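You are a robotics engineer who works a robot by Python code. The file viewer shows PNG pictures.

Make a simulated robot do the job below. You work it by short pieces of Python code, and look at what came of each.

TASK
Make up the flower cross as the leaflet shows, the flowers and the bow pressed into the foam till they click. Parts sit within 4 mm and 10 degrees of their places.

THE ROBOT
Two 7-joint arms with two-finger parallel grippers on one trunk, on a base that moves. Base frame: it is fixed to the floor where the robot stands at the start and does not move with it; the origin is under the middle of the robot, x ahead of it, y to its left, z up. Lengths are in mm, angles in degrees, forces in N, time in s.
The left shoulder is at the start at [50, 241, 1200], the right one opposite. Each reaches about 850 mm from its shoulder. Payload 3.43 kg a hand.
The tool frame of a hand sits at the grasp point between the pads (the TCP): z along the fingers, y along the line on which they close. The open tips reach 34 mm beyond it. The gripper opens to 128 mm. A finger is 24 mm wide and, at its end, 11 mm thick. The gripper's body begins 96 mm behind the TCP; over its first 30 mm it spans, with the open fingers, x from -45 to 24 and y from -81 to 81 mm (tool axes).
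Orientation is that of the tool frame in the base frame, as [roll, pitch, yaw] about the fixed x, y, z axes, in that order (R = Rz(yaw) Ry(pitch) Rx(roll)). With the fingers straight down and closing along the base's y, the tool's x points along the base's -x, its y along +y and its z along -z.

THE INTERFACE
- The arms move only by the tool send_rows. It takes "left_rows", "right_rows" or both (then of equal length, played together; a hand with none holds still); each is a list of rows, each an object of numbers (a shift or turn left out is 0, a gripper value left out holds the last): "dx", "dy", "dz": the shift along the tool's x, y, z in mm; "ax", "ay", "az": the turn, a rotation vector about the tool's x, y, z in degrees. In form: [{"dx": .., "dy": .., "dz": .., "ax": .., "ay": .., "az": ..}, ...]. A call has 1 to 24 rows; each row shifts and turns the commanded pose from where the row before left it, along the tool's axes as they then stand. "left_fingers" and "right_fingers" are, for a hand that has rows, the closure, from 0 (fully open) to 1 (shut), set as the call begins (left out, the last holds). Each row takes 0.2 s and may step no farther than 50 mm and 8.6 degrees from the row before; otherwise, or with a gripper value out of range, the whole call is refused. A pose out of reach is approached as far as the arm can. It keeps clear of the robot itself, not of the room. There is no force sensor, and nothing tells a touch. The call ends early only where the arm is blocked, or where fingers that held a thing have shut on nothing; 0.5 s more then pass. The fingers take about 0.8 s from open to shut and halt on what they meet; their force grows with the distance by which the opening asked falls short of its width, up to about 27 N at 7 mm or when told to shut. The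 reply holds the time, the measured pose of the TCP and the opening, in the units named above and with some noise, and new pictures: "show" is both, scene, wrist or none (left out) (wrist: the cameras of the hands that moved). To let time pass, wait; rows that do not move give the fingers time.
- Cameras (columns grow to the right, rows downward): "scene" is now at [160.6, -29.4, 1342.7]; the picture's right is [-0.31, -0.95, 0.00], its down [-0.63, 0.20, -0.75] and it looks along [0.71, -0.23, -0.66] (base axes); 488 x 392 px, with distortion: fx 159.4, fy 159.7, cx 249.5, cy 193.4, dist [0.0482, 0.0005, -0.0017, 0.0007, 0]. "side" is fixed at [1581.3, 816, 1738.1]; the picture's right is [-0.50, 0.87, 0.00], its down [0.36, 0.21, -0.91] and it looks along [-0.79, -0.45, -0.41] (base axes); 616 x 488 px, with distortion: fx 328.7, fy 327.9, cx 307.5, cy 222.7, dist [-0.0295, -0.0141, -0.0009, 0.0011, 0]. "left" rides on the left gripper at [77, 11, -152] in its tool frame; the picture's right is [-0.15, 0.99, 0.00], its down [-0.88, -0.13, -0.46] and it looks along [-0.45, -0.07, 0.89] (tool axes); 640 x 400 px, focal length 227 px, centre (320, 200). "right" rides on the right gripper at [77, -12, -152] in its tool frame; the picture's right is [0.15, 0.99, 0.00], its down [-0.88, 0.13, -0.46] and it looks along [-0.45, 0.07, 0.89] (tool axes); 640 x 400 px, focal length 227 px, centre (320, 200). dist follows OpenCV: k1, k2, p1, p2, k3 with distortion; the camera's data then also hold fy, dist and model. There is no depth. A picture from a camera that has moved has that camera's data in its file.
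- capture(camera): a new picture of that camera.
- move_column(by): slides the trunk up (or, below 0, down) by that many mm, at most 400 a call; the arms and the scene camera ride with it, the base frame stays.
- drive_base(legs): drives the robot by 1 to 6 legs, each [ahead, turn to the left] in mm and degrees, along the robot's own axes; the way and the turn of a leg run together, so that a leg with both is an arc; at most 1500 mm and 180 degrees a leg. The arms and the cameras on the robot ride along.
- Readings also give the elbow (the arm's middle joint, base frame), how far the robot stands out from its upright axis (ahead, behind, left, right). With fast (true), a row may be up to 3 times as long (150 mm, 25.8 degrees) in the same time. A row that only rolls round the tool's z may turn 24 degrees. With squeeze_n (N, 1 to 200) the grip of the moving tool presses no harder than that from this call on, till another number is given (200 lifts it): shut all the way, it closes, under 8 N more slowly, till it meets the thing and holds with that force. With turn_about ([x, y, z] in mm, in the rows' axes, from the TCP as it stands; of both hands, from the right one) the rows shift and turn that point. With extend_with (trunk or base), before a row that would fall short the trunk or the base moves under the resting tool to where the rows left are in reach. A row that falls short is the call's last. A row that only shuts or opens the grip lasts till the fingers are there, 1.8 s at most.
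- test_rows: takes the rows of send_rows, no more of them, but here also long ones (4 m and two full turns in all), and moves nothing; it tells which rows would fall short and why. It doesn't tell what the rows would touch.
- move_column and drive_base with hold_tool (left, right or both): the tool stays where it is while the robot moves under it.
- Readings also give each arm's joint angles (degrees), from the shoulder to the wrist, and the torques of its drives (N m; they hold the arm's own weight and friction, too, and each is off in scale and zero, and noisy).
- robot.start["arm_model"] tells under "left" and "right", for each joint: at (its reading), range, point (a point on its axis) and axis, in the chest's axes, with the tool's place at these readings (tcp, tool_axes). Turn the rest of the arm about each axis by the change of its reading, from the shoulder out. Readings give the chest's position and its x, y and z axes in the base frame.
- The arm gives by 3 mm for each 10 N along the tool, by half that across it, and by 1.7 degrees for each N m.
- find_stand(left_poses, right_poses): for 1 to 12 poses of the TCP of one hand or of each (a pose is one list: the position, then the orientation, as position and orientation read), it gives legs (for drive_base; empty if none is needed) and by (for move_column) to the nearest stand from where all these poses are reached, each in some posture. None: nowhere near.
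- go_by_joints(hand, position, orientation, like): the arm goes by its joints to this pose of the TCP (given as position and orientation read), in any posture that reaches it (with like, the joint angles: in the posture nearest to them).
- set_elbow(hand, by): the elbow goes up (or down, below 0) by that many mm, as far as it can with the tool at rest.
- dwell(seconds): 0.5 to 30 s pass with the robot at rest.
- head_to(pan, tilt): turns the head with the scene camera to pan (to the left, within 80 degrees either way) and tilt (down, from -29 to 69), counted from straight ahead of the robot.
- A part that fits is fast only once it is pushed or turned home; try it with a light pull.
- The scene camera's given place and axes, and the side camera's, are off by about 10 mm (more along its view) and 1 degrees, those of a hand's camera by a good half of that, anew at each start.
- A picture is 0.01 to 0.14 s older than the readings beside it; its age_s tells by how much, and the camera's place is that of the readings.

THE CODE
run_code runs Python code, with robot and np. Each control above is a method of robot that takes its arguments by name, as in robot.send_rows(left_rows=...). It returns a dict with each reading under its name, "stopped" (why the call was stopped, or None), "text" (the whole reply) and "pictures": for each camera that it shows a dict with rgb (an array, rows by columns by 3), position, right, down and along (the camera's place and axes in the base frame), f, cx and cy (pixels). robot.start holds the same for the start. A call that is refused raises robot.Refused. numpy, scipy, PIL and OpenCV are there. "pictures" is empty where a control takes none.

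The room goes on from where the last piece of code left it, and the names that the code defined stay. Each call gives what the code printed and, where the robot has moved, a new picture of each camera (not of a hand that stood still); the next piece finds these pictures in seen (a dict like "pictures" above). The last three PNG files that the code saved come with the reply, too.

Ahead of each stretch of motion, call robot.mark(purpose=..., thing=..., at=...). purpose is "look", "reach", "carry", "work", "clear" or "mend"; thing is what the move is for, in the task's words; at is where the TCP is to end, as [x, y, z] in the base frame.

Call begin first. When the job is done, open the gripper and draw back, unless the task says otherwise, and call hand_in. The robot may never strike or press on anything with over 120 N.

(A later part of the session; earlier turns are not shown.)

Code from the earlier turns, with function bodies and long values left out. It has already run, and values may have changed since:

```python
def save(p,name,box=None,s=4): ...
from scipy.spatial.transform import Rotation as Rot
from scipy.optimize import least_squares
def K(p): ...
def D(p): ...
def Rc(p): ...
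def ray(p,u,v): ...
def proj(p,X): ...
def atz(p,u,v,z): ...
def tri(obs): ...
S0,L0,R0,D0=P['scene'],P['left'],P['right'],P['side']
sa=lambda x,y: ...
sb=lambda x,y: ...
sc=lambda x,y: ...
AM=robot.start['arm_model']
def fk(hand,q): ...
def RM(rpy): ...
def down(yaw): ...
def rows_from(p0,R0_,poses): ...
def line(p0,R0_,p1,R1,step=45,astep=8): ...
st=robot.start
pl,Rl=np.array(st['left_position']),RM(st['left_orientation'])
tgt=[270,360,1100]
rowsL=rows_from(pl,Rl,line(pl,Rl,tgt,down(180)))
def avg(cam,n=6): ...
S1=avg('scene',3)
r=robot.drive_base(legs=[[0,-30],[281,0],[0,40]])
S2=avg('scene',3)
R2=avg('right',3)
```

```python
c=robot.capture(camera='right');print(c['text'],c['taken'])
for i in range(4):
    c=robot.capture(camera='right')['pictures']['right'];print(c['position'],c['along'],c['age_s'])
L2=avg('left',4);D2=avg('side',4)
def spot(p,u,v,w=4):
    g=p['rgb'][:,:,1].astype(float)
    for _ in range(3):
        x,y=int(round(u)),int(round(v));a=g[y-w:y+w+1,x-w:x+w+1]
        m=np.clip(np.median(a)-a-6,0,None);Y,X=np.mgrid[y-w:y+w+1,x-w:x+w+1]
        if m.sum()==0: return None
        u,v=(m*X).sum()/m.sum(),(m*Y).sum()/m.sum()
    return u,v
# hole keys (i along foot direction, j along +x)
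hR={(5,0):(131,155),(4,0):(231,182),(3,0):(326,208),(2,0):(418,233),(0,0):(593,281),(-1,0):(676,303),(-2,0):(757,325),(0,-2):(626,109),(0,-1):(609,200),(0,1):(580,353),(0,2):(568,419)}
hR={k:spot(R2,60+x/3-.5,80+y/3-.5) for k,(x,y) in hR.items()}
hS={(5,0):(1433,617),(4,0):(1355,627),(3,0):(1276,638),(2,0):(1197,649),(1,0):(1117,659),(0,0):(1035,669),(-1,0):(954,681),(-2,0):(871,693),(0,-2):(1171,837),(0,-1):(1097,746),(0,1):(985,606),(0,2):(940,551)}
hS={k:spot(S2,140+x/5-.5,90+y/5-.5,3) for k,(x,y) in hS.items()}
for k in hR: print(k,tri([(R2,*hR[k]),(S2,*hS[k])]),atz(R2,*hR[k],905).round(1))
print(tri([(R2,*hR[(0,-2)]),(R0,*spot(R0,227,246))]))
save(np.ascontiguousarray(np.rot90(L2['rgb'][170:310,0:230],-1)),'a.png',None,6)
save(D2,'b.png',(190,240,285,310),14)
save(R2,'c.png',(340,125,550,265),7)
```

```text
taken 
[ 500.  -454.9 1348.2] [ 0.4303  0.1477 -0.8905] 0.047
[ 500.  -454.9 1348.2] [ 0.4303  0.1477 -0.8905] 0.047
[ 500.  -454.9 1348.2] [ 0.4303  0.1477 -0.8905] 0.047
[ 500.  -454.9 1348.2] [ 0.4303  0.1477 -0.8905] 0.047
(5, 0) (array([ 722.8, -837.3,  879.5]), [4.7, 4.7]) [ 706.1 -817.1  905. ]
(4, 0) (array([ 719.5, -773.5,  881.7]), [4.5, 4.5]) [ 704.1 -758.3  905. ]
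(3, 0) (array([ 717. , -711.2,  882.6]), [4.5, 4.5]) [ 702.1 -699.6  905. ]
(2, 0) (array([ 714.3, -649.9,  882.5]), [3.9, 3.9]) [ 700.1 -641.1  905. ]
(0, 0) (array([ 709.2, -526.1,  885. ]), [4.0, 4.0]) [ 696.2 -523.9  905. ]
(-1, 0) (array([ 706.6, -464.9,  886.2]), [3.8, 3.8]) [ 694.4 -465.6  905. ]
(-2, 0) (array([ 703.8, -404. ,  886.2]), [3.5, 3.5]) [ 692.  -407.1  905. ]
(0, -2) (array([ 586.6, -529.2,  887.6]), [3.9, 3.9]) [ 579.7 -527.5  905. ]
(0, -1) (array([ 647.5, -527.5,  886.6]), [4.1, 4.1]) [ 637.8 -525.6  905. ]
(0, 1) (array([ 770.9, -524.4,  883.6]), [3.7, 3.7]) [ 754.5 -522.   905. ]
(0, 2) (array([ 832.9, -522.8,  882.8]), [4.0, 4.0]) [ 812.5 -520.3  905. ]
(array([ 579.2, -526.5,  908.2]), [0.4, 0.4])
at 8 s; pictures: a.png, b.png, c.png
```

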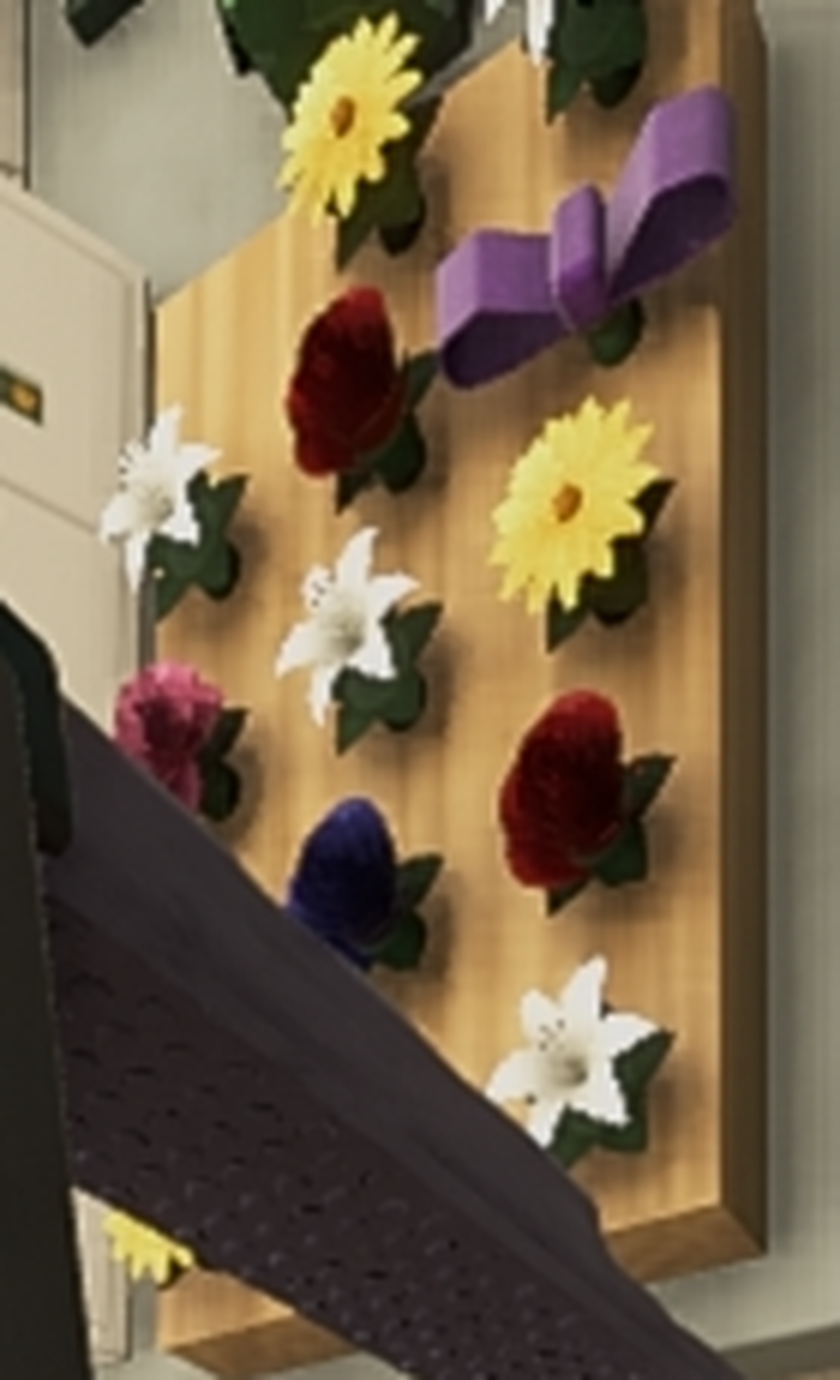

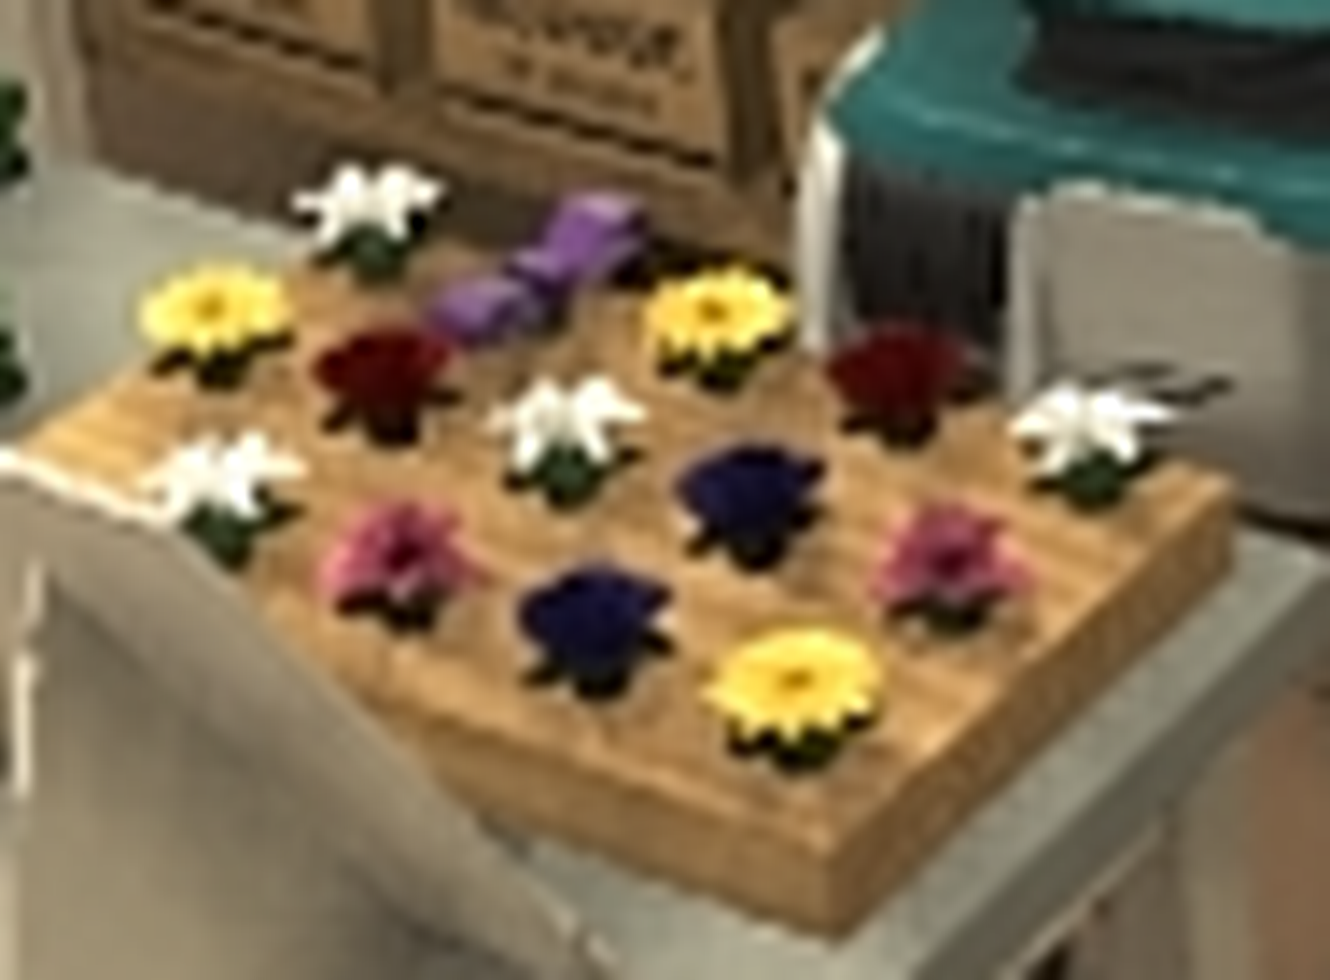

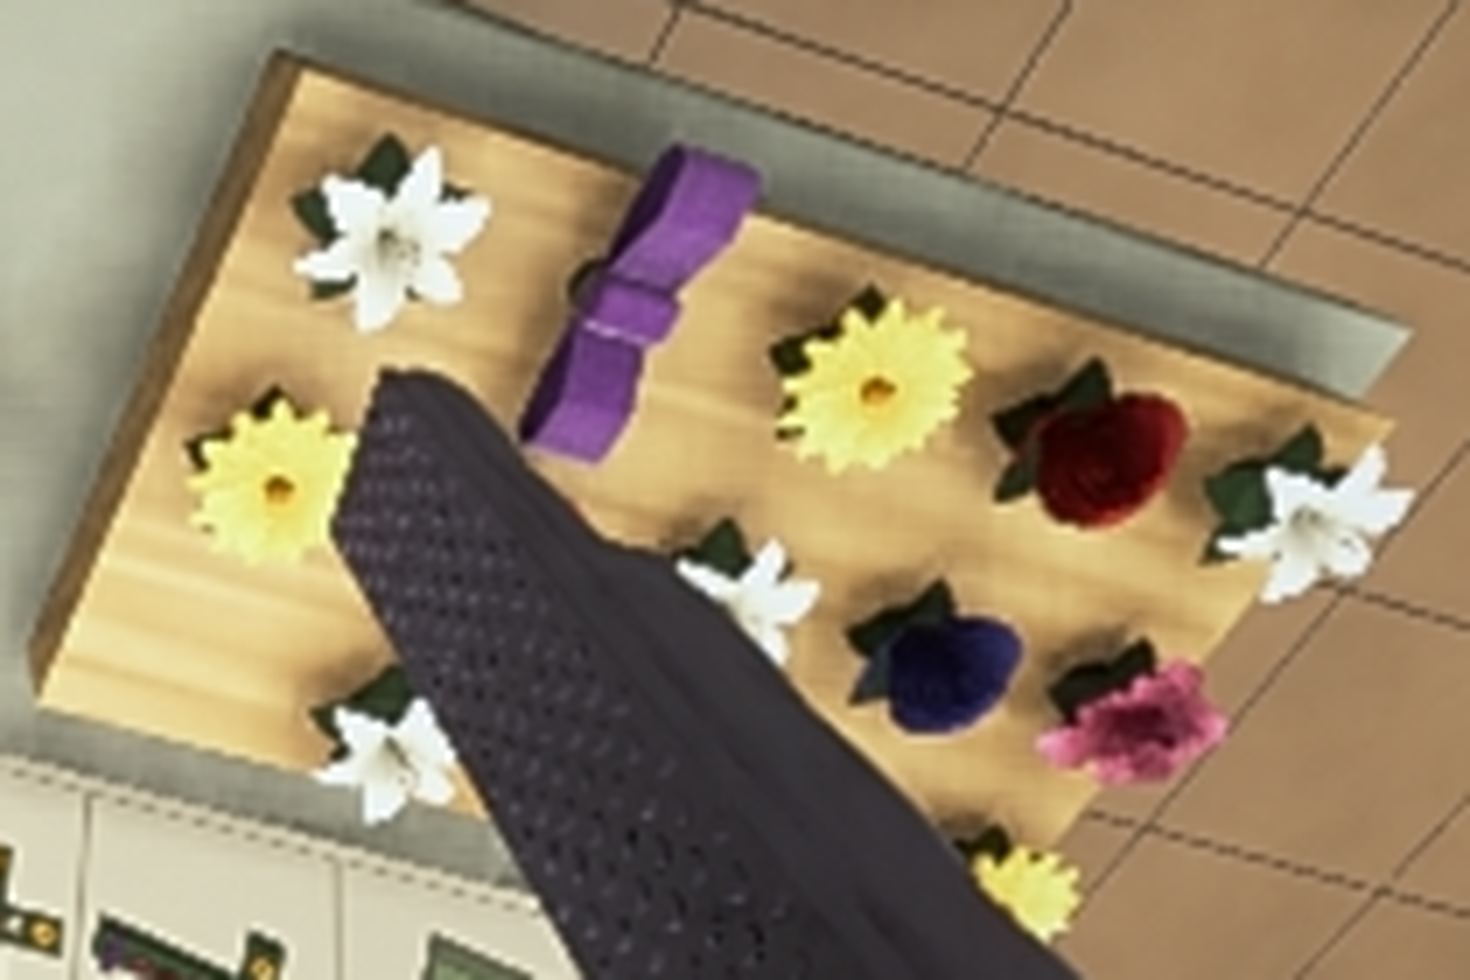

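```python
import time
def mount(p,r):
    R=RM(r['right_orientation']);return (R.T@(p['position']-np.array(r['right_position']))).round(2),(R.T@Rc(p)).T.round(4)
print(mount(R0,st));print(mount(R2,r))
r2=r
pr,Rr=np.array(r['right_position']),RM(r['right_orientation'])
print('red B',tri([(R2,340+1110/7-.5,125+460/7-.5),(L2,785/6-.5,310-560/6-.5)]))
tgt=[570,-47,1050]
rows=rows_from(pr,Rr,line(pr,Rr,tgt,down(90),astep=8.5))
print(robot.test_rows(right_rows=rows)['text'])
robot.mark(purpose='reach',thing='first red flower',at=tgt)
r=robot.send_rows(right_rows=rows,right_fingers=1-66/128,show='wrist');print(r['text'])
R3a=r['pictures']['right'];r3=r
print(mount(R3a,r))
```

```text
(array([  76.46,  -12.2 , -151.66]), array([[ 0.1452,  0.9895, -0.0012],
       [-0.8813,  0.1288, -0.4547],
       [-0.4498,  0.0671,  0.8906]]))
(array([  76.86,  -12.42, -151.62]), array([[ 0.1462,  0.9892, -0.0013],
       [-0.8812,  0.1297, -0.4547],
       [-0.4497,  0.0676,  0.8906]]))
red B (array([570. , -45.4, 928. ]), [3.9, 3.9])
right hand would fall short: row 9, 10, 11, 12 (row 9: joint 1, 2 at its end (1 is at the shoulder); short by 37.0 mm and 8.0 degrees; another posture of the arm reaches the last pose; with extend_with the robot looks for a place from which the rows are in reach)
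time: 10.6
left_position: [446.0, 264.7, 1100.4]
left_orientation: [179.9, 0.1, -169.3]
left_gripper_width: 127.9
left_joint angles: [106.0, 89.0, -74.1, 131.8, 112.7, -113.0, 48.1]
left_joint torques: [4.22, -2.37, 4.35, -1.24, 0.15, -0.15, -0.02]
left_elbow: [218.0, 414.4, 1211.3]
right_position: [573.7, -175.5, 1099.2]
right_orientation: [179.6, -0.4, 122.7]
right_gripper_width: 65.9
right_joint angles: [-65.1, 146.5, 91.9, 121.4, -64.2, 91.8, -23.7]
right_joint torques: [11.62, 0.37, 5.6, -2.51, 0.09, -0.04, -0.03]
right_elbow: [606.8, -478.0, 1313.7]
right hand out of reach, approached as far as the arm can: row 9 (row 9: joint 1, 2 at its end (1 is at the shoulder); short by 35.0 mm and 8.0 degrees)
right joints allow a turn about the tool's z of: [200.0, -140.0]
trunk travel left (down, up): [-372.0, 29.0]
robot x, y, heading: [242.1, -137.9, 10.1]
stands out: [388.0, 280.0, 614.0, 453.0]
chest position: [241.7, -139.9, 1200.0]
chest axes: [[0.9843, 0.1766, 0.0003], [-0.1766, 0.9843, -0.0002], [-0.0004, 0.0001, 1.0]]
head pan, tilt: [-18.0, 41.5]
(array([  77.61,  -11.35, -153.34]), array([[ 1.462e-01,  9.893e-01,  6.000e-04],
       [-8.802e-01,  1.303e-01, -4.564e-01],
       [-4.516e-01,  6.630e-02,  8.899e-01]]))
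at 11 s; pictures: scene, right, side
```

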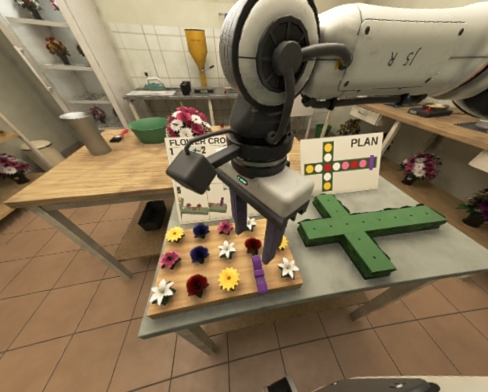

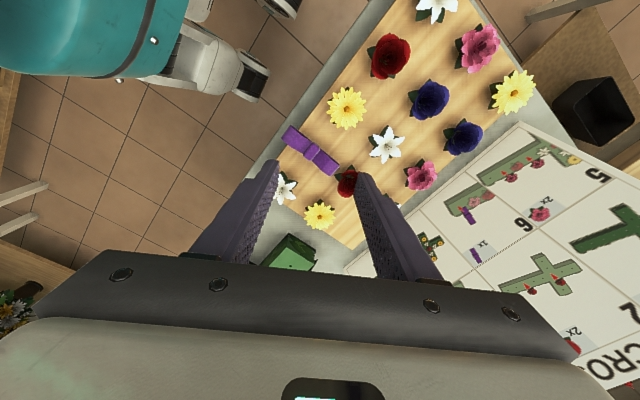

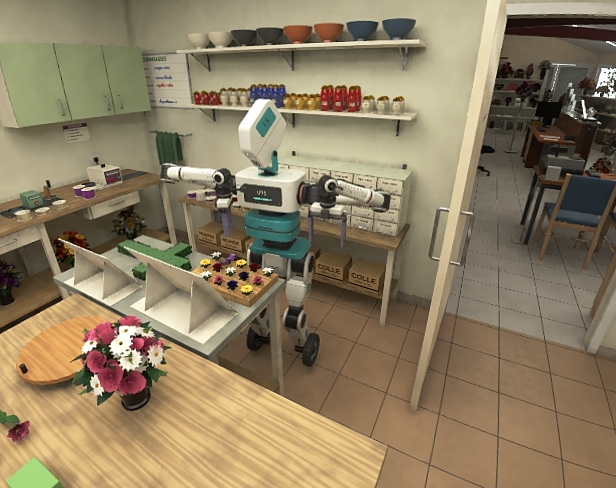

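```python
R3=seen['right'];S3=seen['scene']
print(mount(R3,r3))
save(np.ascontiguousarray(np.rot90(R3['rgb'][110:350,400:640],2)),'a.png',None,5)
save(R3,'b.png',(260,0,550,270),5)
rng=np.array(AM['right']['range'])
def ik(p,R,q0,rd,elbz=None):
    C=np.array(rd['chest axes']).T;c=np.array(rd['chest position'])
    pc=C.T@(np.array(p)-c);Rcx=C.T@R
    def f(q):
        t,Q,pts=fk('right',q)
        e=[*(t-pc),*(200*Rot.from_matrix(Rcx.T@Q).as_rotvec()),*(0.003*(q-q0))]
        if elbz is not None: e.append(0.1*(pts[3][2]+c[2]-elbz))
        return e
    s=least_squares(f,np.clip(q0,rng[:,0]+.1,rng[:,1]-.1),bounds=(rng[:,0],rng[:,1]))
    return s.x.round(1),round(float(np.linalg.norm(s.fun[:6])),1)
q0=np.array([80,30,-80,110,-100,100,0.])
for p,y in [([570,-47,1050],90),([570,-47,940],90),([728,42,940],90),([728,42,1020],90),([580,-272,940],90),([580,-272,1020],45),([580,-430,1050],90),([580,-527,950],0),([580,-527,1020],0),([812,-520,950],0),([706,-817,950],0),([706,-817,1020],0),([704,-758,1020],90)]:
    print(p,y,*ik(p,down(y),q0,r3,1170))
```

```text
(array([  77.61,  -11.35, -153.34]), array([[ 1.462e-01,  9.893e-01,  6.000e-04],
       [-8.802e-01,  1.303e-01, -4.564e-01],
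       [-4.516e-01,  6.630e-02,  8.899e-01]]))
[570, -47, 1050] 90 [ 83.1   3.8 -67.6 103.7 -91.8 112.8  18.4] 0.0
[570, -47, 940] 90 [ 84.4   8.4 -89.2 105.8 -95.3  91.5  17.5] 0.0
[728, 42, 940] 90 [ 83.8 -11.6 -83.8  49.9 -99.3  91.7 -18.8] 0.0
[728, 42, 1020] 90 [  82.2  -15.7  -59.5   48.8 -118.4  108.4  -22.1] 0.0
[580, -272, 940] 90 [ 80.7  54.7 -85.8 136.  -96.1  91.5   1.1] 0.0
[580, -272, 1020] 45 [ 79.4  51.5 -65.3 135.  -83.  106.2  48.2] 0.0
[580, -430, 1050] 90 [ 31.8  81.7  -7.9 135.5 -77.3 111.9 -29. ] 0.0
[580, -527, 950] 0 [ 109.   107.2 -108.5  130.2  -94.4   93.3   33.9] 0.0
[580, -527, 1020] 0 [116.1 105.  -99.6 129.1 -85.1 106.3  35.5] 0.0
[812, -520, 950] 0 [ 76.1  64.8 -72.5  77.1 -96.8  93.5  21.4] 0.0
[706, -817, 950] 0 [  55.3   78.8  -42.8   42.4 -103.9   93.9  -29.4] 0.0
[706, -817, 1020] 0 [  61.    73.3  -20.3   40.8 -128.6  109.   -34.2] 0.0
[704, -758, 1020] 90 [  35.8   81.3  -12.1   63.2 -107.8  107.8 -105.8] 0.0
at 11 s; pictures: a.png, b.png
```

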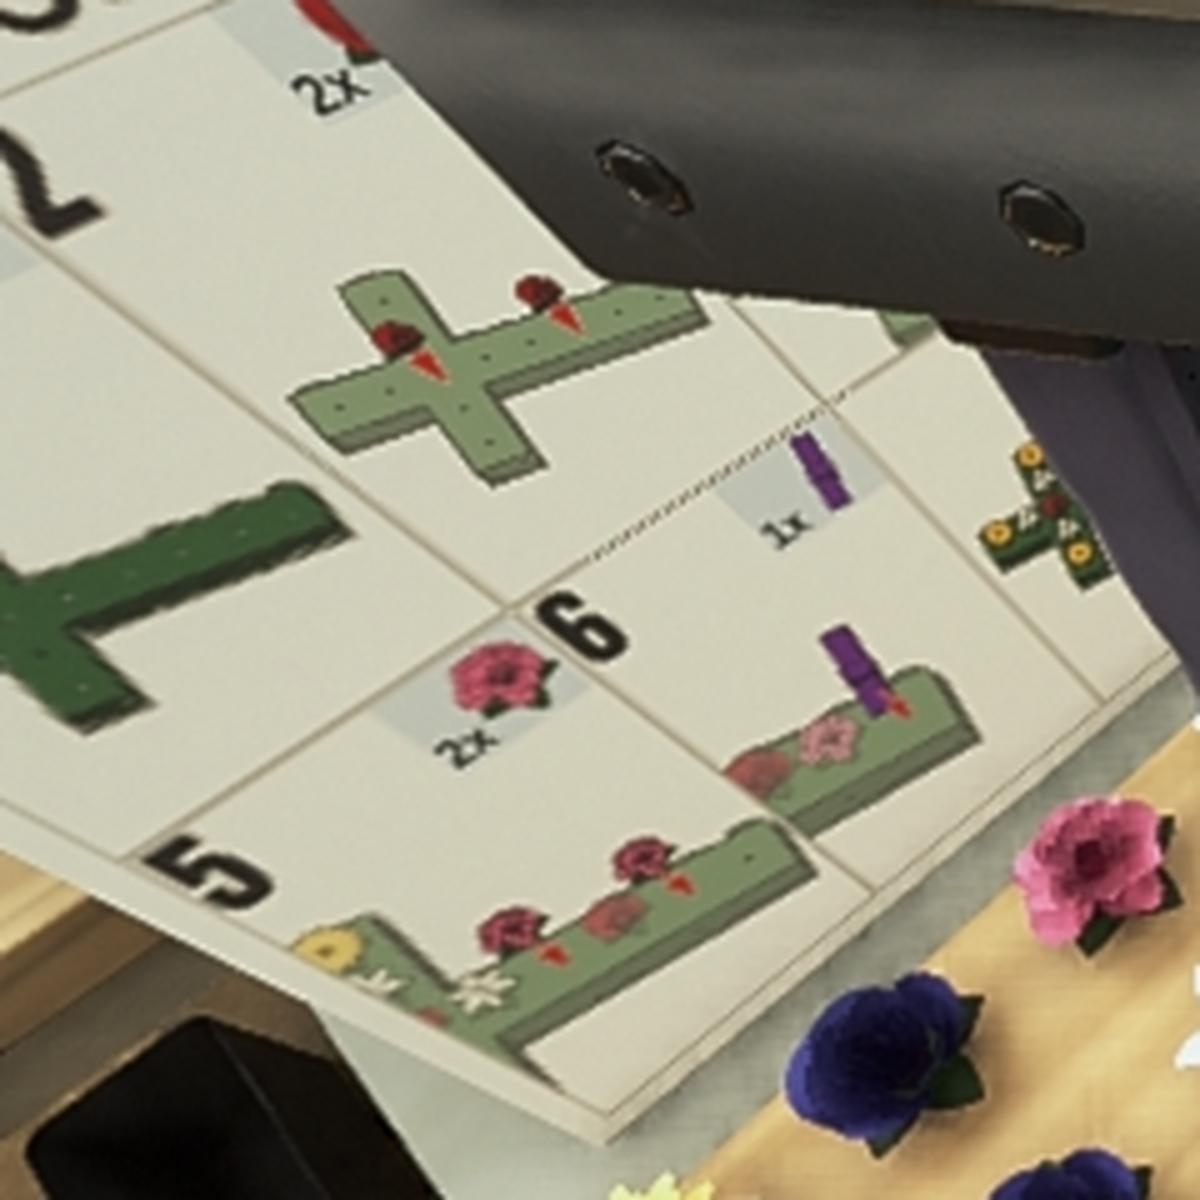

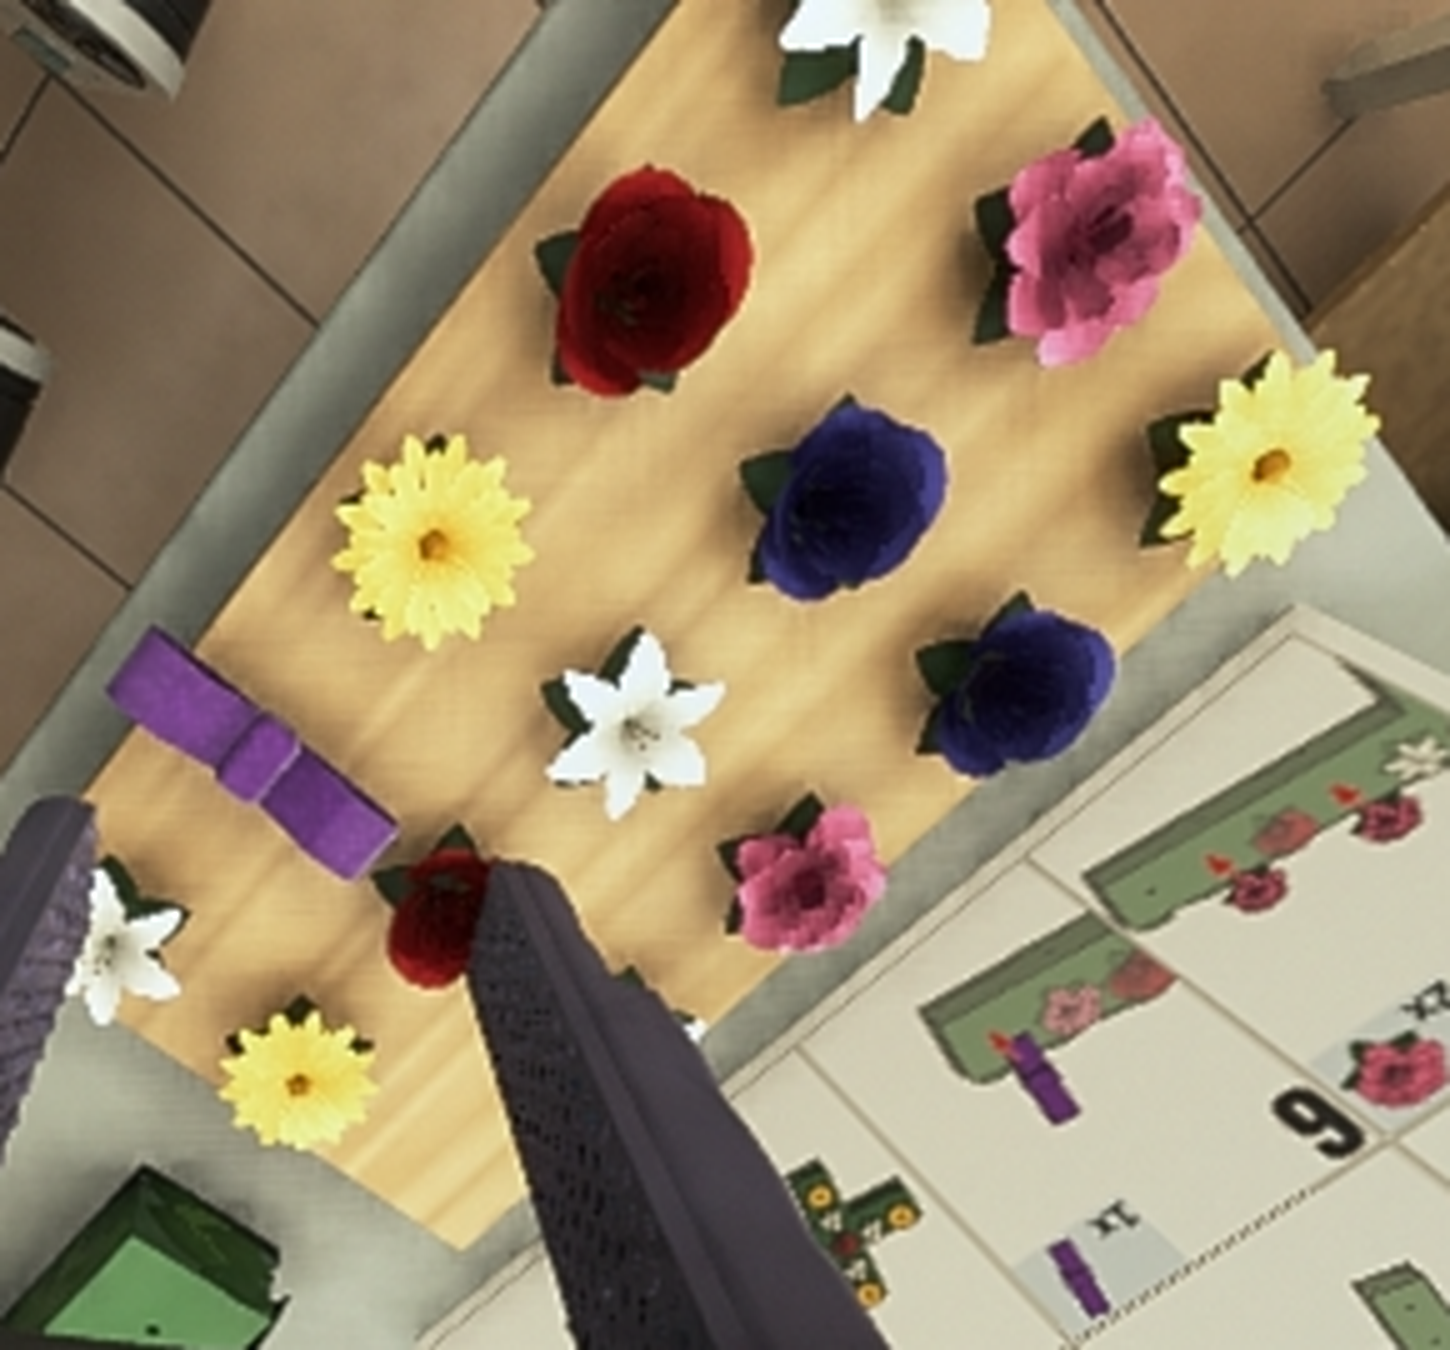

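```python
tgt=[570,-47,1050]
robot.mark(purpose='reach',thing='first red flower',at=tgt)
try:
    r=robot.go_by_joints(hand='right',position=tgt,orientation=[180,0,90],like=[88,4,-72,104,-90,108,18]);print(r['text'])
except robot.Refused as e: print('refused',e)
```

```text
refused it found no way there; nothing moved
at 11 s; pictures: scene, side
```

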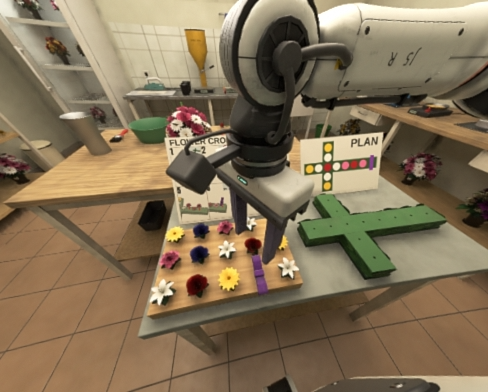

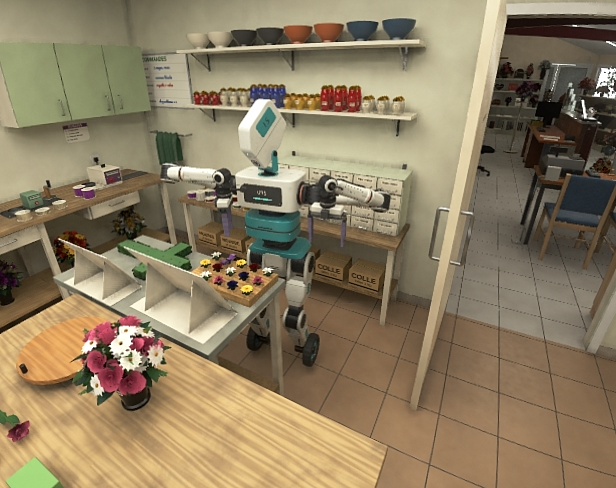

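```python
qc=np.array(r3['right_joint angles'])
def fkb(q,rd):
    C=np.array(rd['chest axes']).T;c=np.array(rd['chest position']);t,Q,pts=fk('right',q)
    return C@t+c,C@Q,pts@C.T+c
for tgt in ([620,-400,1060],[640,-440,1060]):
    qt,e=ik(tgt,down(90),q0,r3,1195);print(qt,e)
    for s in np.linspace(0,1,7):
        t,Q,pts=fkb(qc+(qt-qc)*s,r3);print(t.round(),Q[:,2].round(2),pts[3].round())
```

```text
[ 80.4  76.  -58.5 127.9 -77.8 108.8 -26.5] 0.0
[ 572. -177. 1099.] [ 0.    0.01 -1.  ] [ 601. -477. 1314.]
[ 639. -301. 1128.] [ 0.17 -0.2  -0.96] [ 525. -545. 1370.]
[ 646. -417. 1151.] [ 0.17 -0.27 -0.95] [ 443. -606. 1368.]
[ 625. -484. 1135.] [ 0.12 -0.19 -0.97] [ 387. -650. 1319.]
[ 611. -489. 1096.] [ 0.06 -0.04 -1.  ] [ 379. -671. 1252.]
[ 613. -449. 1066.] [ 0.01  0.05 -1.  ] [ 416. -668. 1201.]
[ 620. -400. 1060.] [ 0.  0. -1.] [ 476. -644. 1195.]
[ 76.5  80.3 -55.5 122.4 -80.2 109.  -36.8] 0.0
[ 572. -177. 1099.] [ 0.    0.01 -1.  ] [ 601. -477. 1314.]
[ 643. -298. 1129.] [ 0.17 -0.2  -0.96] [ 528. -541. 1370.]
[ 656. -416. 1157.] [ 0.19 -0.28 -0.94] [ 447. -600. 1373.]
[ 637. -494. 1147.] [ 0.13 -0.23 -0.96] [ 389. -645. 1330.]
[ 623. -514. 1109.] [ 0.08 -0.09 -0.99] [ 373. -669. 1266.]
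[ 627. -486. 1073.] [ 0.03  0.02 -1.  ] [ 401. -671. 1212.]
[ 640. -440. 1060.] [ 0.  0. -1.] [ 455. -654. 1195.]
at 11 s; pictures: none, as the robot has not moved
```

```python
tgt=[640,-440,1060]
robot.mark(purpose='mend',thing='shoulder posture, to reach the first red flower',at=tgt)
try:
    r=robot.go_by_joints(hand='right',position=tgt,orientation=[180,0,90],like=[70,80,-50,122,-80,109,-37]);print(r['text'])
except robot.Refused as e: print('refused',e)
r4=r
```

```text
time: 15.3
left_position: [444.3, 263.6, 1099.9]
left_orientation: [179.9, 0.0, -169.3]
left_gripper_width: 127.9
left_joint angles: [103.1, 89.0, -71.5, 131.9, 112.5, -112.9, 48.0]
left_joint torques: [4.37, -0.8, 4.4, -1.26, 0.19, -0.21, -0.04]
left_elbow: [215.6, 415.1, 1212.6]
right_position: [640.2, -439.9, 1061.0]
right_orientation: [-179.9, -0.1, 90.1]
right_gripper_width: 65.9
right_joint angles: [68.2, 79.7, -46.5, 122.6, -81.0, 110.6, -36.7]
right_joint torques: [8.03, 3.63, 5.85, -0.9, 0.09, -0.05, 0.0]
right_elbow: [457.0, -653.8, 1188.8]
trunk travel left (down, up): [-372.0, 29.0]
robot x, y, heading: [242.2, -137.9, 10.1]
stands out: [406.0, 280.0, 613.0, 610.0]
chest position: [242.2, -139.9, 1200.9]
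chest axes: [[0.9843, 0.1766, -0.0002], [-0.1766, 0.9843, -0.0001], [0.0001, 0.0001, 1.0]]
head pan, tilt: [-18.0, 41.5]
at 15 s; pictures: scene, right, side
```

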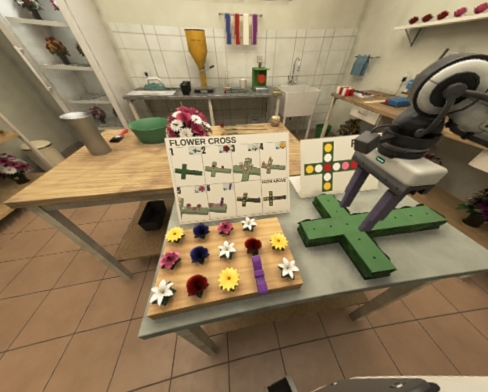

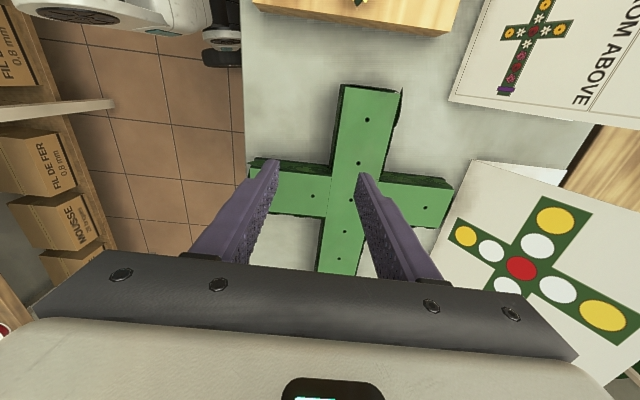

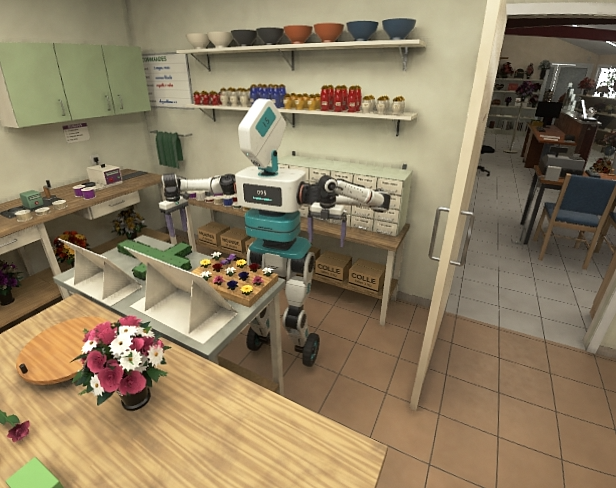

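```python
R4=seen['right'];S4=seen['scene'];print(mount(R4,r4))
def hole(c,k):
    a=np.radians(c[3]);ex=np.array([np.cos(a),np.sin(a),0]);ef=np.array([np.sin(a),-np.cos(a),0])
    return np.array(c[:3])+c[4]*(k[0]*ef+k[1]*ex)
def orange(p,u,v,w=5):
    g=p['rgb'][:,:,1].astype(float)
    for _ in range(3):
        x,y=int(round(u)),int(round(v));a=g[y-w:y+w+1,x-w:x+w+1]
        m=np.clip(np.median(a)-a-25,0,40);Y,X=np.mgrid[y-w:y+w+1,x-w:x+w+1]
        u,v=(m*X).sum()/m.sum(),(m*Y).sum()/m.sum()
    return u,v
V={}
V['R0']=(R0,{(0,-2):spot(R0,227,246),'Y1':orange(R0,391,266,4)})
V['R2']=(R2,{**hR,'Y1':orange(R2,465,180),'Y2':orange(R2,379,194)})
V['R3']=(R3,{(-2,0):spot(R3,290,265,2),'Y1':orange(R3,346,108),'Y2':orange(R3,319,216),'Y3':orange(R3,514,92)})
V['R4']=(R4,{k:spot(R4,*uv) for k,uv in {(-2,0):(366,119),(-1,0):(358,163),(0,0):(351,199),(1,0):(345,231),(2,0):(340,257),(0,-1):(312,196),(0,2):(425,207)}.items()})
for k in V: print(k,{a:np.round(b,1).tolist() for a,b in V[k][1].items()})
MT=np.array([77.,-12,-152]);MR=Rot.from_matrix(np.array([[.146,.9893,0],[-.8806,.130,-.4556],[-.4507,.0665,.8902]]).T).as_matrix()
def ortho(R): return Rot.from_matrix(R).as_matrix()
def toolpose(p):
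    R=ortho(Rc(p))@MR.T;return p['position']-R@MT,R
def corr(p,m,dv=None):
    t,R=toolpose(p)
    if dv is not None:
        c0=t+R@MT;R=Rot.from_rotvec(dv[3:],degrees=True).as_matrix()@R;t=c0+dv[:3]-R@MT
    q=dict(p);q['position']=t+R@(MT+m[:3]);Q=R@Rot.from_rotvec(m[3:6],degrees=True).as_matrix()@MR
    q['right'],q['down'],q['along']=Q.T;q['cx']=p['cx']-.5;q['cy']=p['cy']-.5;q['f']=p['f']*(1+m[6]/100);return q
def BA(V,extra=None):
    names=sorted({k for v in V.values() for k in v[1] if isinstance(k,str)});vs=list(V)
    init=[]
    for n in names:
        for v in V.values():
            if n in v[1]: init+=list(atz(v[0],*v[1][n],925));break
    x0=np.r_[np.zeros(7),[696,-524,906,1.8,58],init,np.zeros(6*len(vs))];o=12+3*len(names)
    def f(x):
        e=[*(x[:3]/5),*(x[3:6]/.6),x[6]/.3]
        for i,n in enumerate(vs):
            dv=x[o+6*i:o+6*i+6];q=corr(V[n][0],x[:7],dv);s=4 if n=='R0' else 1
            e+=[*(dv[:3]/.4/s),*(dv[3:]/.08/s)]
            ks=list(V[n][1])
            X=[x[12+3*names.index(k):15+3*names.index(k)] if isinstance(k,str) else hole(x[7:12],k) for k in ks]
            e+=list(((proj(q,X)-np.array([V[n][1][k] for k in ks]))/.25).ravel())
        if extra: e+=list(extra(x))
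        return np.array(e)
    s=least_squares(f,x0);sd=np.sqrt(np.diag(np.linalg.inv(s.jac.T@s.jac)))
    x=s.x;print('chi2',round(2*s.cost,1),'dof',len(s.fun)-len(x));print('mount',x[:7].round(2),sd[:7].round(2));print('cross',x[7:12].round(2),sd[7:12].round(2))
    pts={n:x[12+3*i:15+3*i] for i,n in enumerate(names)}
    for n in pts: print(n,pts[n].round(1))
    dvs={n:x[o+6*i:o+6*i+6] for i,n in enumerate(vs)}
    for n in dvs: print(n,dvs[n].round(2))
    return x[:7],x[7:12],pts,dvs
M,CR,PTS,DV=BA(V)
save(R2,'a.png',(180,140,460,300),5);save(R4,'b.png',(220,140,420,290),7)
```

```text
(array([  76.48,   -9.13, -151.45]), array([[ 1.440e-01,  9.897e-01, -7.000e-04],
       [-8.800e-01,  1.277e-01, -4.574e-01],
       [-4.526e-01,  6.650e-02,  8.893e-01]]))
R0 {(0, -2): [227.2, 246.0], 'Y1': [390.7, 266.5]}
R2 {(5, 0): [103.6, 131.4], (4, 0): [136.6, 140.4], (3, 0): [168.5, 149.0], (2, 0): [199.1, 157.3], (0, 0): [257.5, 173.2], (-1, 0): [285.1, 180.7], (-2, 0): [311.9, 187.8], (0, -2): [268.2, 116.1], (0, -1): [262.6, 146.2], (0, 1): [253.0, 197.4], (0, 2): [248.8, 219.1], 'Y1': [464.8, 180.3], 'Y2': [379.3, 194.4]}
R3 {(-2, 0): [290.0, 265.6], 'Y1': [346.1, 108.5], 'Y2': [319.3, 216.5], 'Y3': [513.5, 92.7]}
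R4 {(-2, 0): [366.8, 119.3], (-1, 0): [357.9, 162.9], (0, 0): [354.3, 198.8], (1, 0): [344.2, 231.1], (2, 0): [338.6, 258.2], (0, -1): [312.3, 195.6], (0, 2): [424.9, 207.3]}
code13:46: RuntimeWarning: invalid value encountered in sqrt
  s=least_squares(f,x0);sd=np.sqrt(np.diag(np.linalg.inv(s.jac.T@s.jac)))
chi2 207.5 dof 38
mount [-6.64 -1.08  0.04 -0.35 -0.05 -0.5   0.02] [1.53 1.04 5.   0.12 0.21 0.19 0.28]
cross [ 702.95 -517.42  907.84    2.26   58.  ] [0.85 0.89 5.43 0.2  0.27]
Y1 [ 573.9 -119.   928.5]
Y2 [ 658.  -268.   929.1]
Y3 [-2667.  -2747.4  6435.5]
R0 [-0.87 -0.39  0.58 -0.11  0.11 -0.1 ]
R2 [ 0.03  0.03 -0.02  0.01 -0.02  0.02]
R3 [ 0.1  -0.02 -0.04  0.01 -0.01 -0.02]
R4 [-0.08  0.01  0.03  0.02  0.01  0.01]
at 15 s; pictures: a.png, b.png
```

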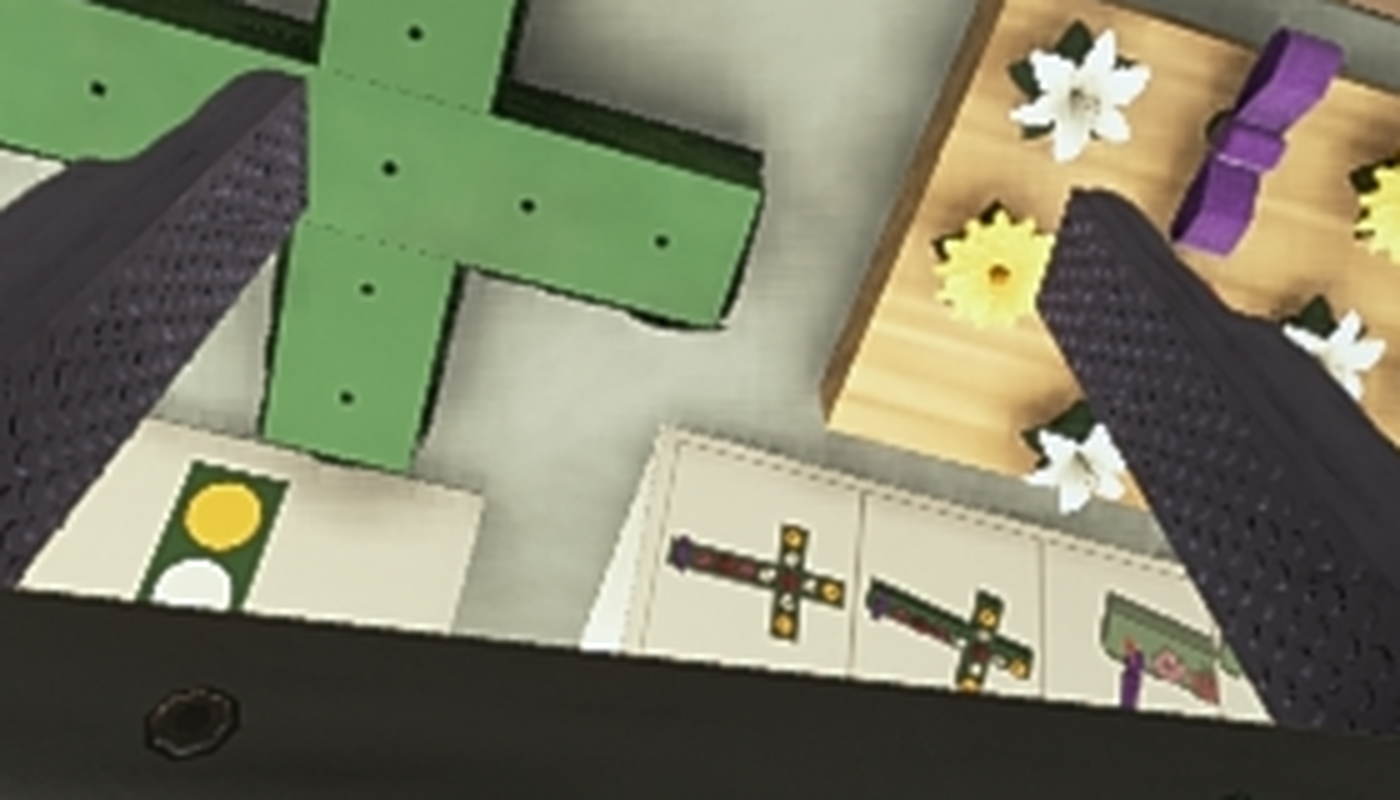

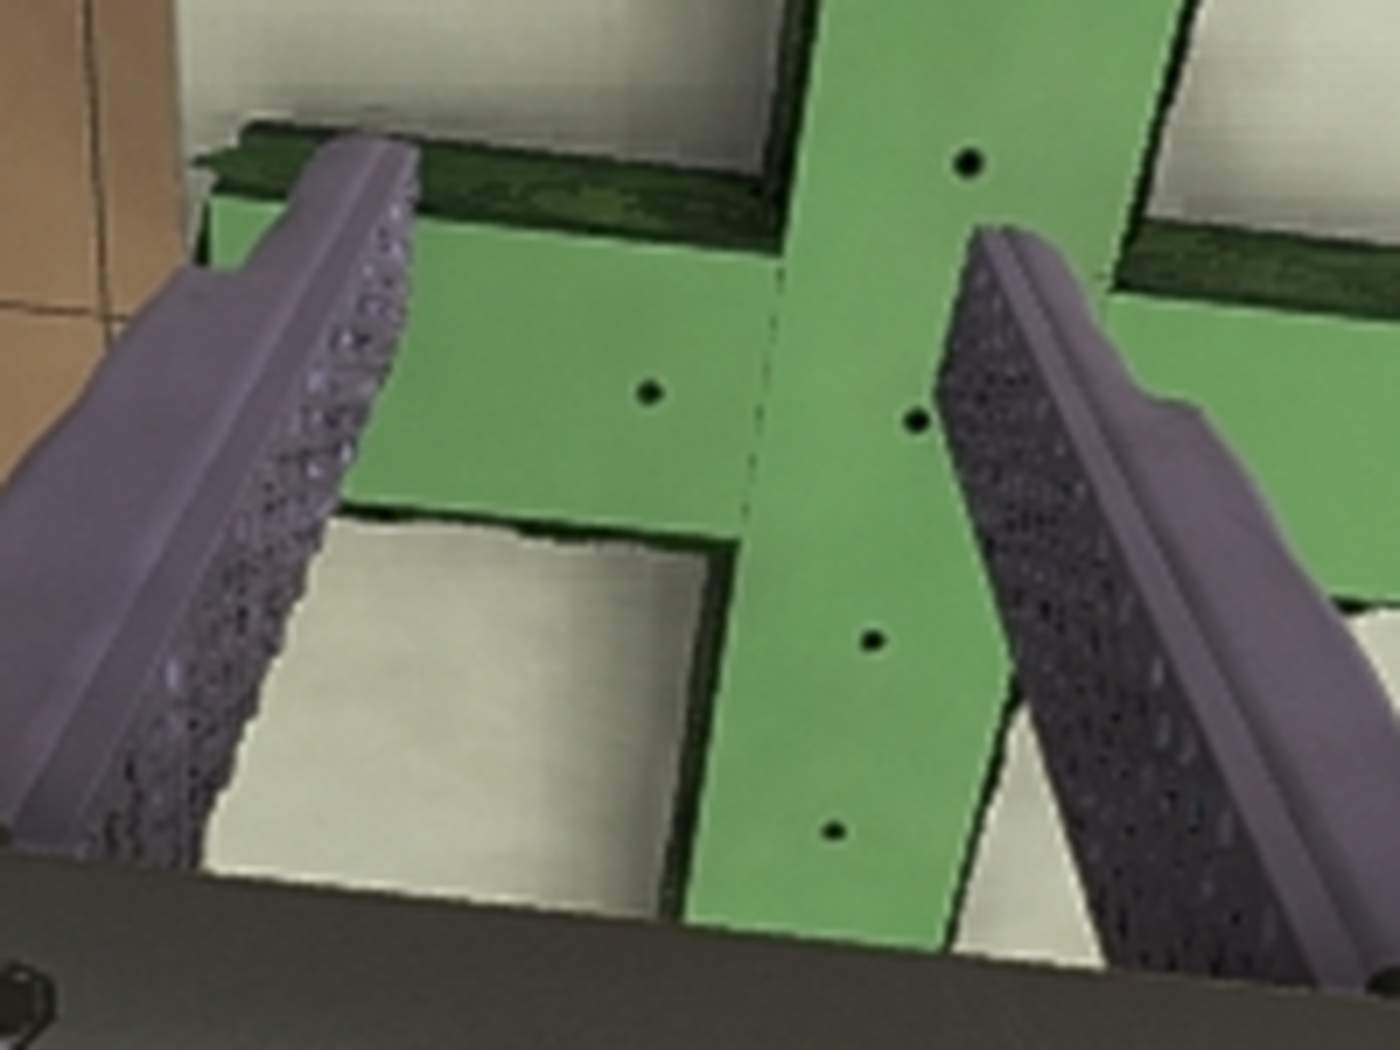

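```python
V['R4'][1][(0,0)]=(350.5,199.6);Y3obs=V['R3'][1].pop('Y3')
MT=np.array([76.7,-11.8,-151.7])
FT=[(1,-64.05,240.7,154.5),(-1,-64.05,240.9,181.1),(1,64.05,393.9,177.5),(-1,64.05,386.7,200.5),(1,-33,279.4,160.4),(-1,-33,277.8,185.9),(1,33,358.6,172.1),(-1,33,352.9,195.5)]
def toolcam(m):
    Q=Rot.from_rotvec(m[3:6],degrees=True).as_matrix()@MR
    return dict(position=MT+m[:3],right=Q[:,0],down=Q[:,1],along=Q[:,2],f=226.7*(1+m[6]/100),cx=319.5,cy=199.5)
M,CR,PTS,DV=BA(V)
for s,y,u,v in FT: print(s,y,atz(toolcam(M),u,v,34).round(1))
def extra(x):
    return ((proj(toolcam(x[:7]),[[s*11,y,34] for s,y,u,v in FT])-np.array([[u,v] for s,y,u,v in FT]))/.6).ravel()
M,CR,PTS,DV=BA(V,extra)
for s,y,u,v in FT: print(s,y,atz(toolcam(M),u,v,34).round(1))
for n,rr in (('R0',st),('R2',r2),('R3',r3),('R4',r4)):
    t,R=toolpose(V[n][0]);print(t.round(1),Rot.from_matrix(R).as_euler('xyz',degrees=True).round(2),rr['right_position'],rr['right_orientation'])
```

```text
chi2 4.8 dof 39
mount [-4.85  0.34  0.02 -0.25 -0.31 -0.39 -0.03] [1.52 1.04 5.   0.12 0.21 0.19 0.28]
cross [ 702.56 -517.09  909.47    2.16   57.99] [0.84 0.89 5.43 0.2  0.27]
Y1 [ 574.3 -118.4  928.6]
Y2 [ 658.2 -267.6  929.8]
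R0 [-0.69 -0.28  0.18 -0.11  0.16 -0.03]
R2 [ 0.02  0.03  0.02  0.01 -0.01  0.02]
R3 [ 0.08 -0.03 -0.04  0.01 -0.01 -0.02]
R4 [-0.05  0.02  0.02 -0.    0.01  0.02]
1 -64.05 [  8.6 -67.7  34. ]
-1 -64.05 [-15.7 -67.6  34. ]
1 64.05 [ 8.1 65.3 34. ]
-1 64.05 [-15.   65.6  34. ]
1 -33 [  8.4 -35.3  34. ]
-1 -33 [-15.4 -35.1  34. ]
1 33 [ 8.3 33.4 34. ]
-1 33 [-14.7  33.5  34. ]
chi2 16.3 dof 55
mount [-3.97  1.98  7.12 -0.19 -0.4  -0.29  0.04] [0.69 0.48 0.79 0.11 0.17 0.14 0.27]
cross [ 703.24 -516.95  901.86    2.05   58.14] [0.7  0.83 1.85 0.15 0.26]
Y1 [ 575.4 -117.2  920.5]
Y2 [ 659.1 -266.9  922.1]
R0 [-0.6  -0.25  0.05 -0.11  0.17 -0.02]
R2 [ 0.22 -0.15  0.02 -0.01 -0.07 -0.  ]
R3 [ 0.08  0.03 -0.09  0.03 -0.01 -0.01]
R4 [-0.26  0.14  0.07  0.02  0.04 -0.  ]
1 -64.05 [ 11.6 -64.2  34. ]
-1 -64.05 [-11.8 -64.2  34. ]
1 64.05 [11.  63.7 34. ]
-1 64.05 [-11.2  64.   34. ]
1 -33 [ 11.4 -33.1  34. ]
-1 -33 [-11.5 -32.9  34. ]
1 33 [11.2 33.  34. ]
-1 33 [-10.9  33.1  34. ]
[ 275.6 -343.3 1196.7] [ 1.7984e+02  3.0000e-02 -1.7995e+02] [275.5, -343.0, 1196.8] [179.9, 0.1, -179.9]
[ 573.1 -429.3 1196.4] [ 1.7984e+02 -7.0000e-02 -1.6979e+02] [573.4, -428.8, 1196.6] [179.9, 0.0, -169.8]
[ 573.6 -174.6 1100.9] [179.62  -0.35 122.71] [573.7, -175.5, 1099.2] [179.6, -0.4, 122.7]
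[ 642.9 -440.4 1060.9] [-1.7996e+02  1.0000e-02  8.9980e+01] [640.2, -439.9, 1061.0] [-179.9, -0.1, 90.1]
at 15 s; pictures: none, as the robot has not moved
```

```python
def brief(r):
    print('t',r['time'],'pos',r['right_position'],r['right_orientation'],'w',r['right_gripper_width'],'q',r['right_joint angles'],'tq',r['right_joint torques'],'elb',r['right_elbow'],'chest',r['chest position'],'stop',r['stopped'])
r=robot.dwell(seconds=0.5);brief(r)
def now():
    p=robot.capture(camera='right')['pictures']['right'];t,R=toolpose(p);return p,t,R
def pp(t,R): return f"{np.round(t,1)} {Rot.from_matrix(R).as_euler('xyz',degrees=True).round(2).tolist()}"
p,t,R=now();print(pp(t,R))
rows=rows_from([640,-440,1060],down(90),line([640,-440,1060],down(90),[573,-40,1010],down(90)))
print(robot.test_rows(right_rows=rows)['text'])
C2,C3,C4,C0=[corr(V[n][0],M,DV[n]) for n in('R2','R3','R4','R0')]
b3=lambda x,y:(C3,260+x/5-.5,y/5-.5)
c2=lambda x,y:(C2,340+x/7-.5,125+y/7-.5)
print('tray far right corner',tri([b3(463,1251),c2(38,706)]))
print('bow knot',tri([b3(258,758),c2(637,314)]))
print('bow far end corner',tri([b3(399,830),c2(600,462)]))
print('redB',tri([b3(645,285),c2(1108,462)]))
print('pink',tri([b3(1103,235),c2(1142,725)]))
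print('Y3',atz(C3,*Y3obs,921.3))
```

```text
t 15.8 pos [640.0, -440.0, 1061.2] [180.0, -0.2, 90.0] w 65.9 q [68.1, 79.8, -46.4, 122.6, -81.0, 110.5, -36.8] tq [7.19, 3.71, 6.19, -0.82, 0.01, 0.03, 0.03] elb [457.0, -653.8, 1188.8] chest [242.1, -139.9, 1200.9] stop None
[ 642.7 -440.6 1061. ] [-179.99, -0.08, 89.94]
every row is in reach
tray far right corner (array([ 770.5, -295.2,  893. ]), [0.3, 0.3])
bow knot (array([ 578.1, -192.9,  917. ]), [0.1, 0.1])
bow far end corner (array([ 622.1, -180.8,  921. ]), [1.1, 1.1])
redB (array([572.4, -41.2, 922.8]), [0.2, 0.2])
pink (array([649.9,  42.8, 913.1]), [0.6, 0.6])
Y3 [725.8764289   41.04051915 921.3       ]
at 16 s; pictures: scene, side
```

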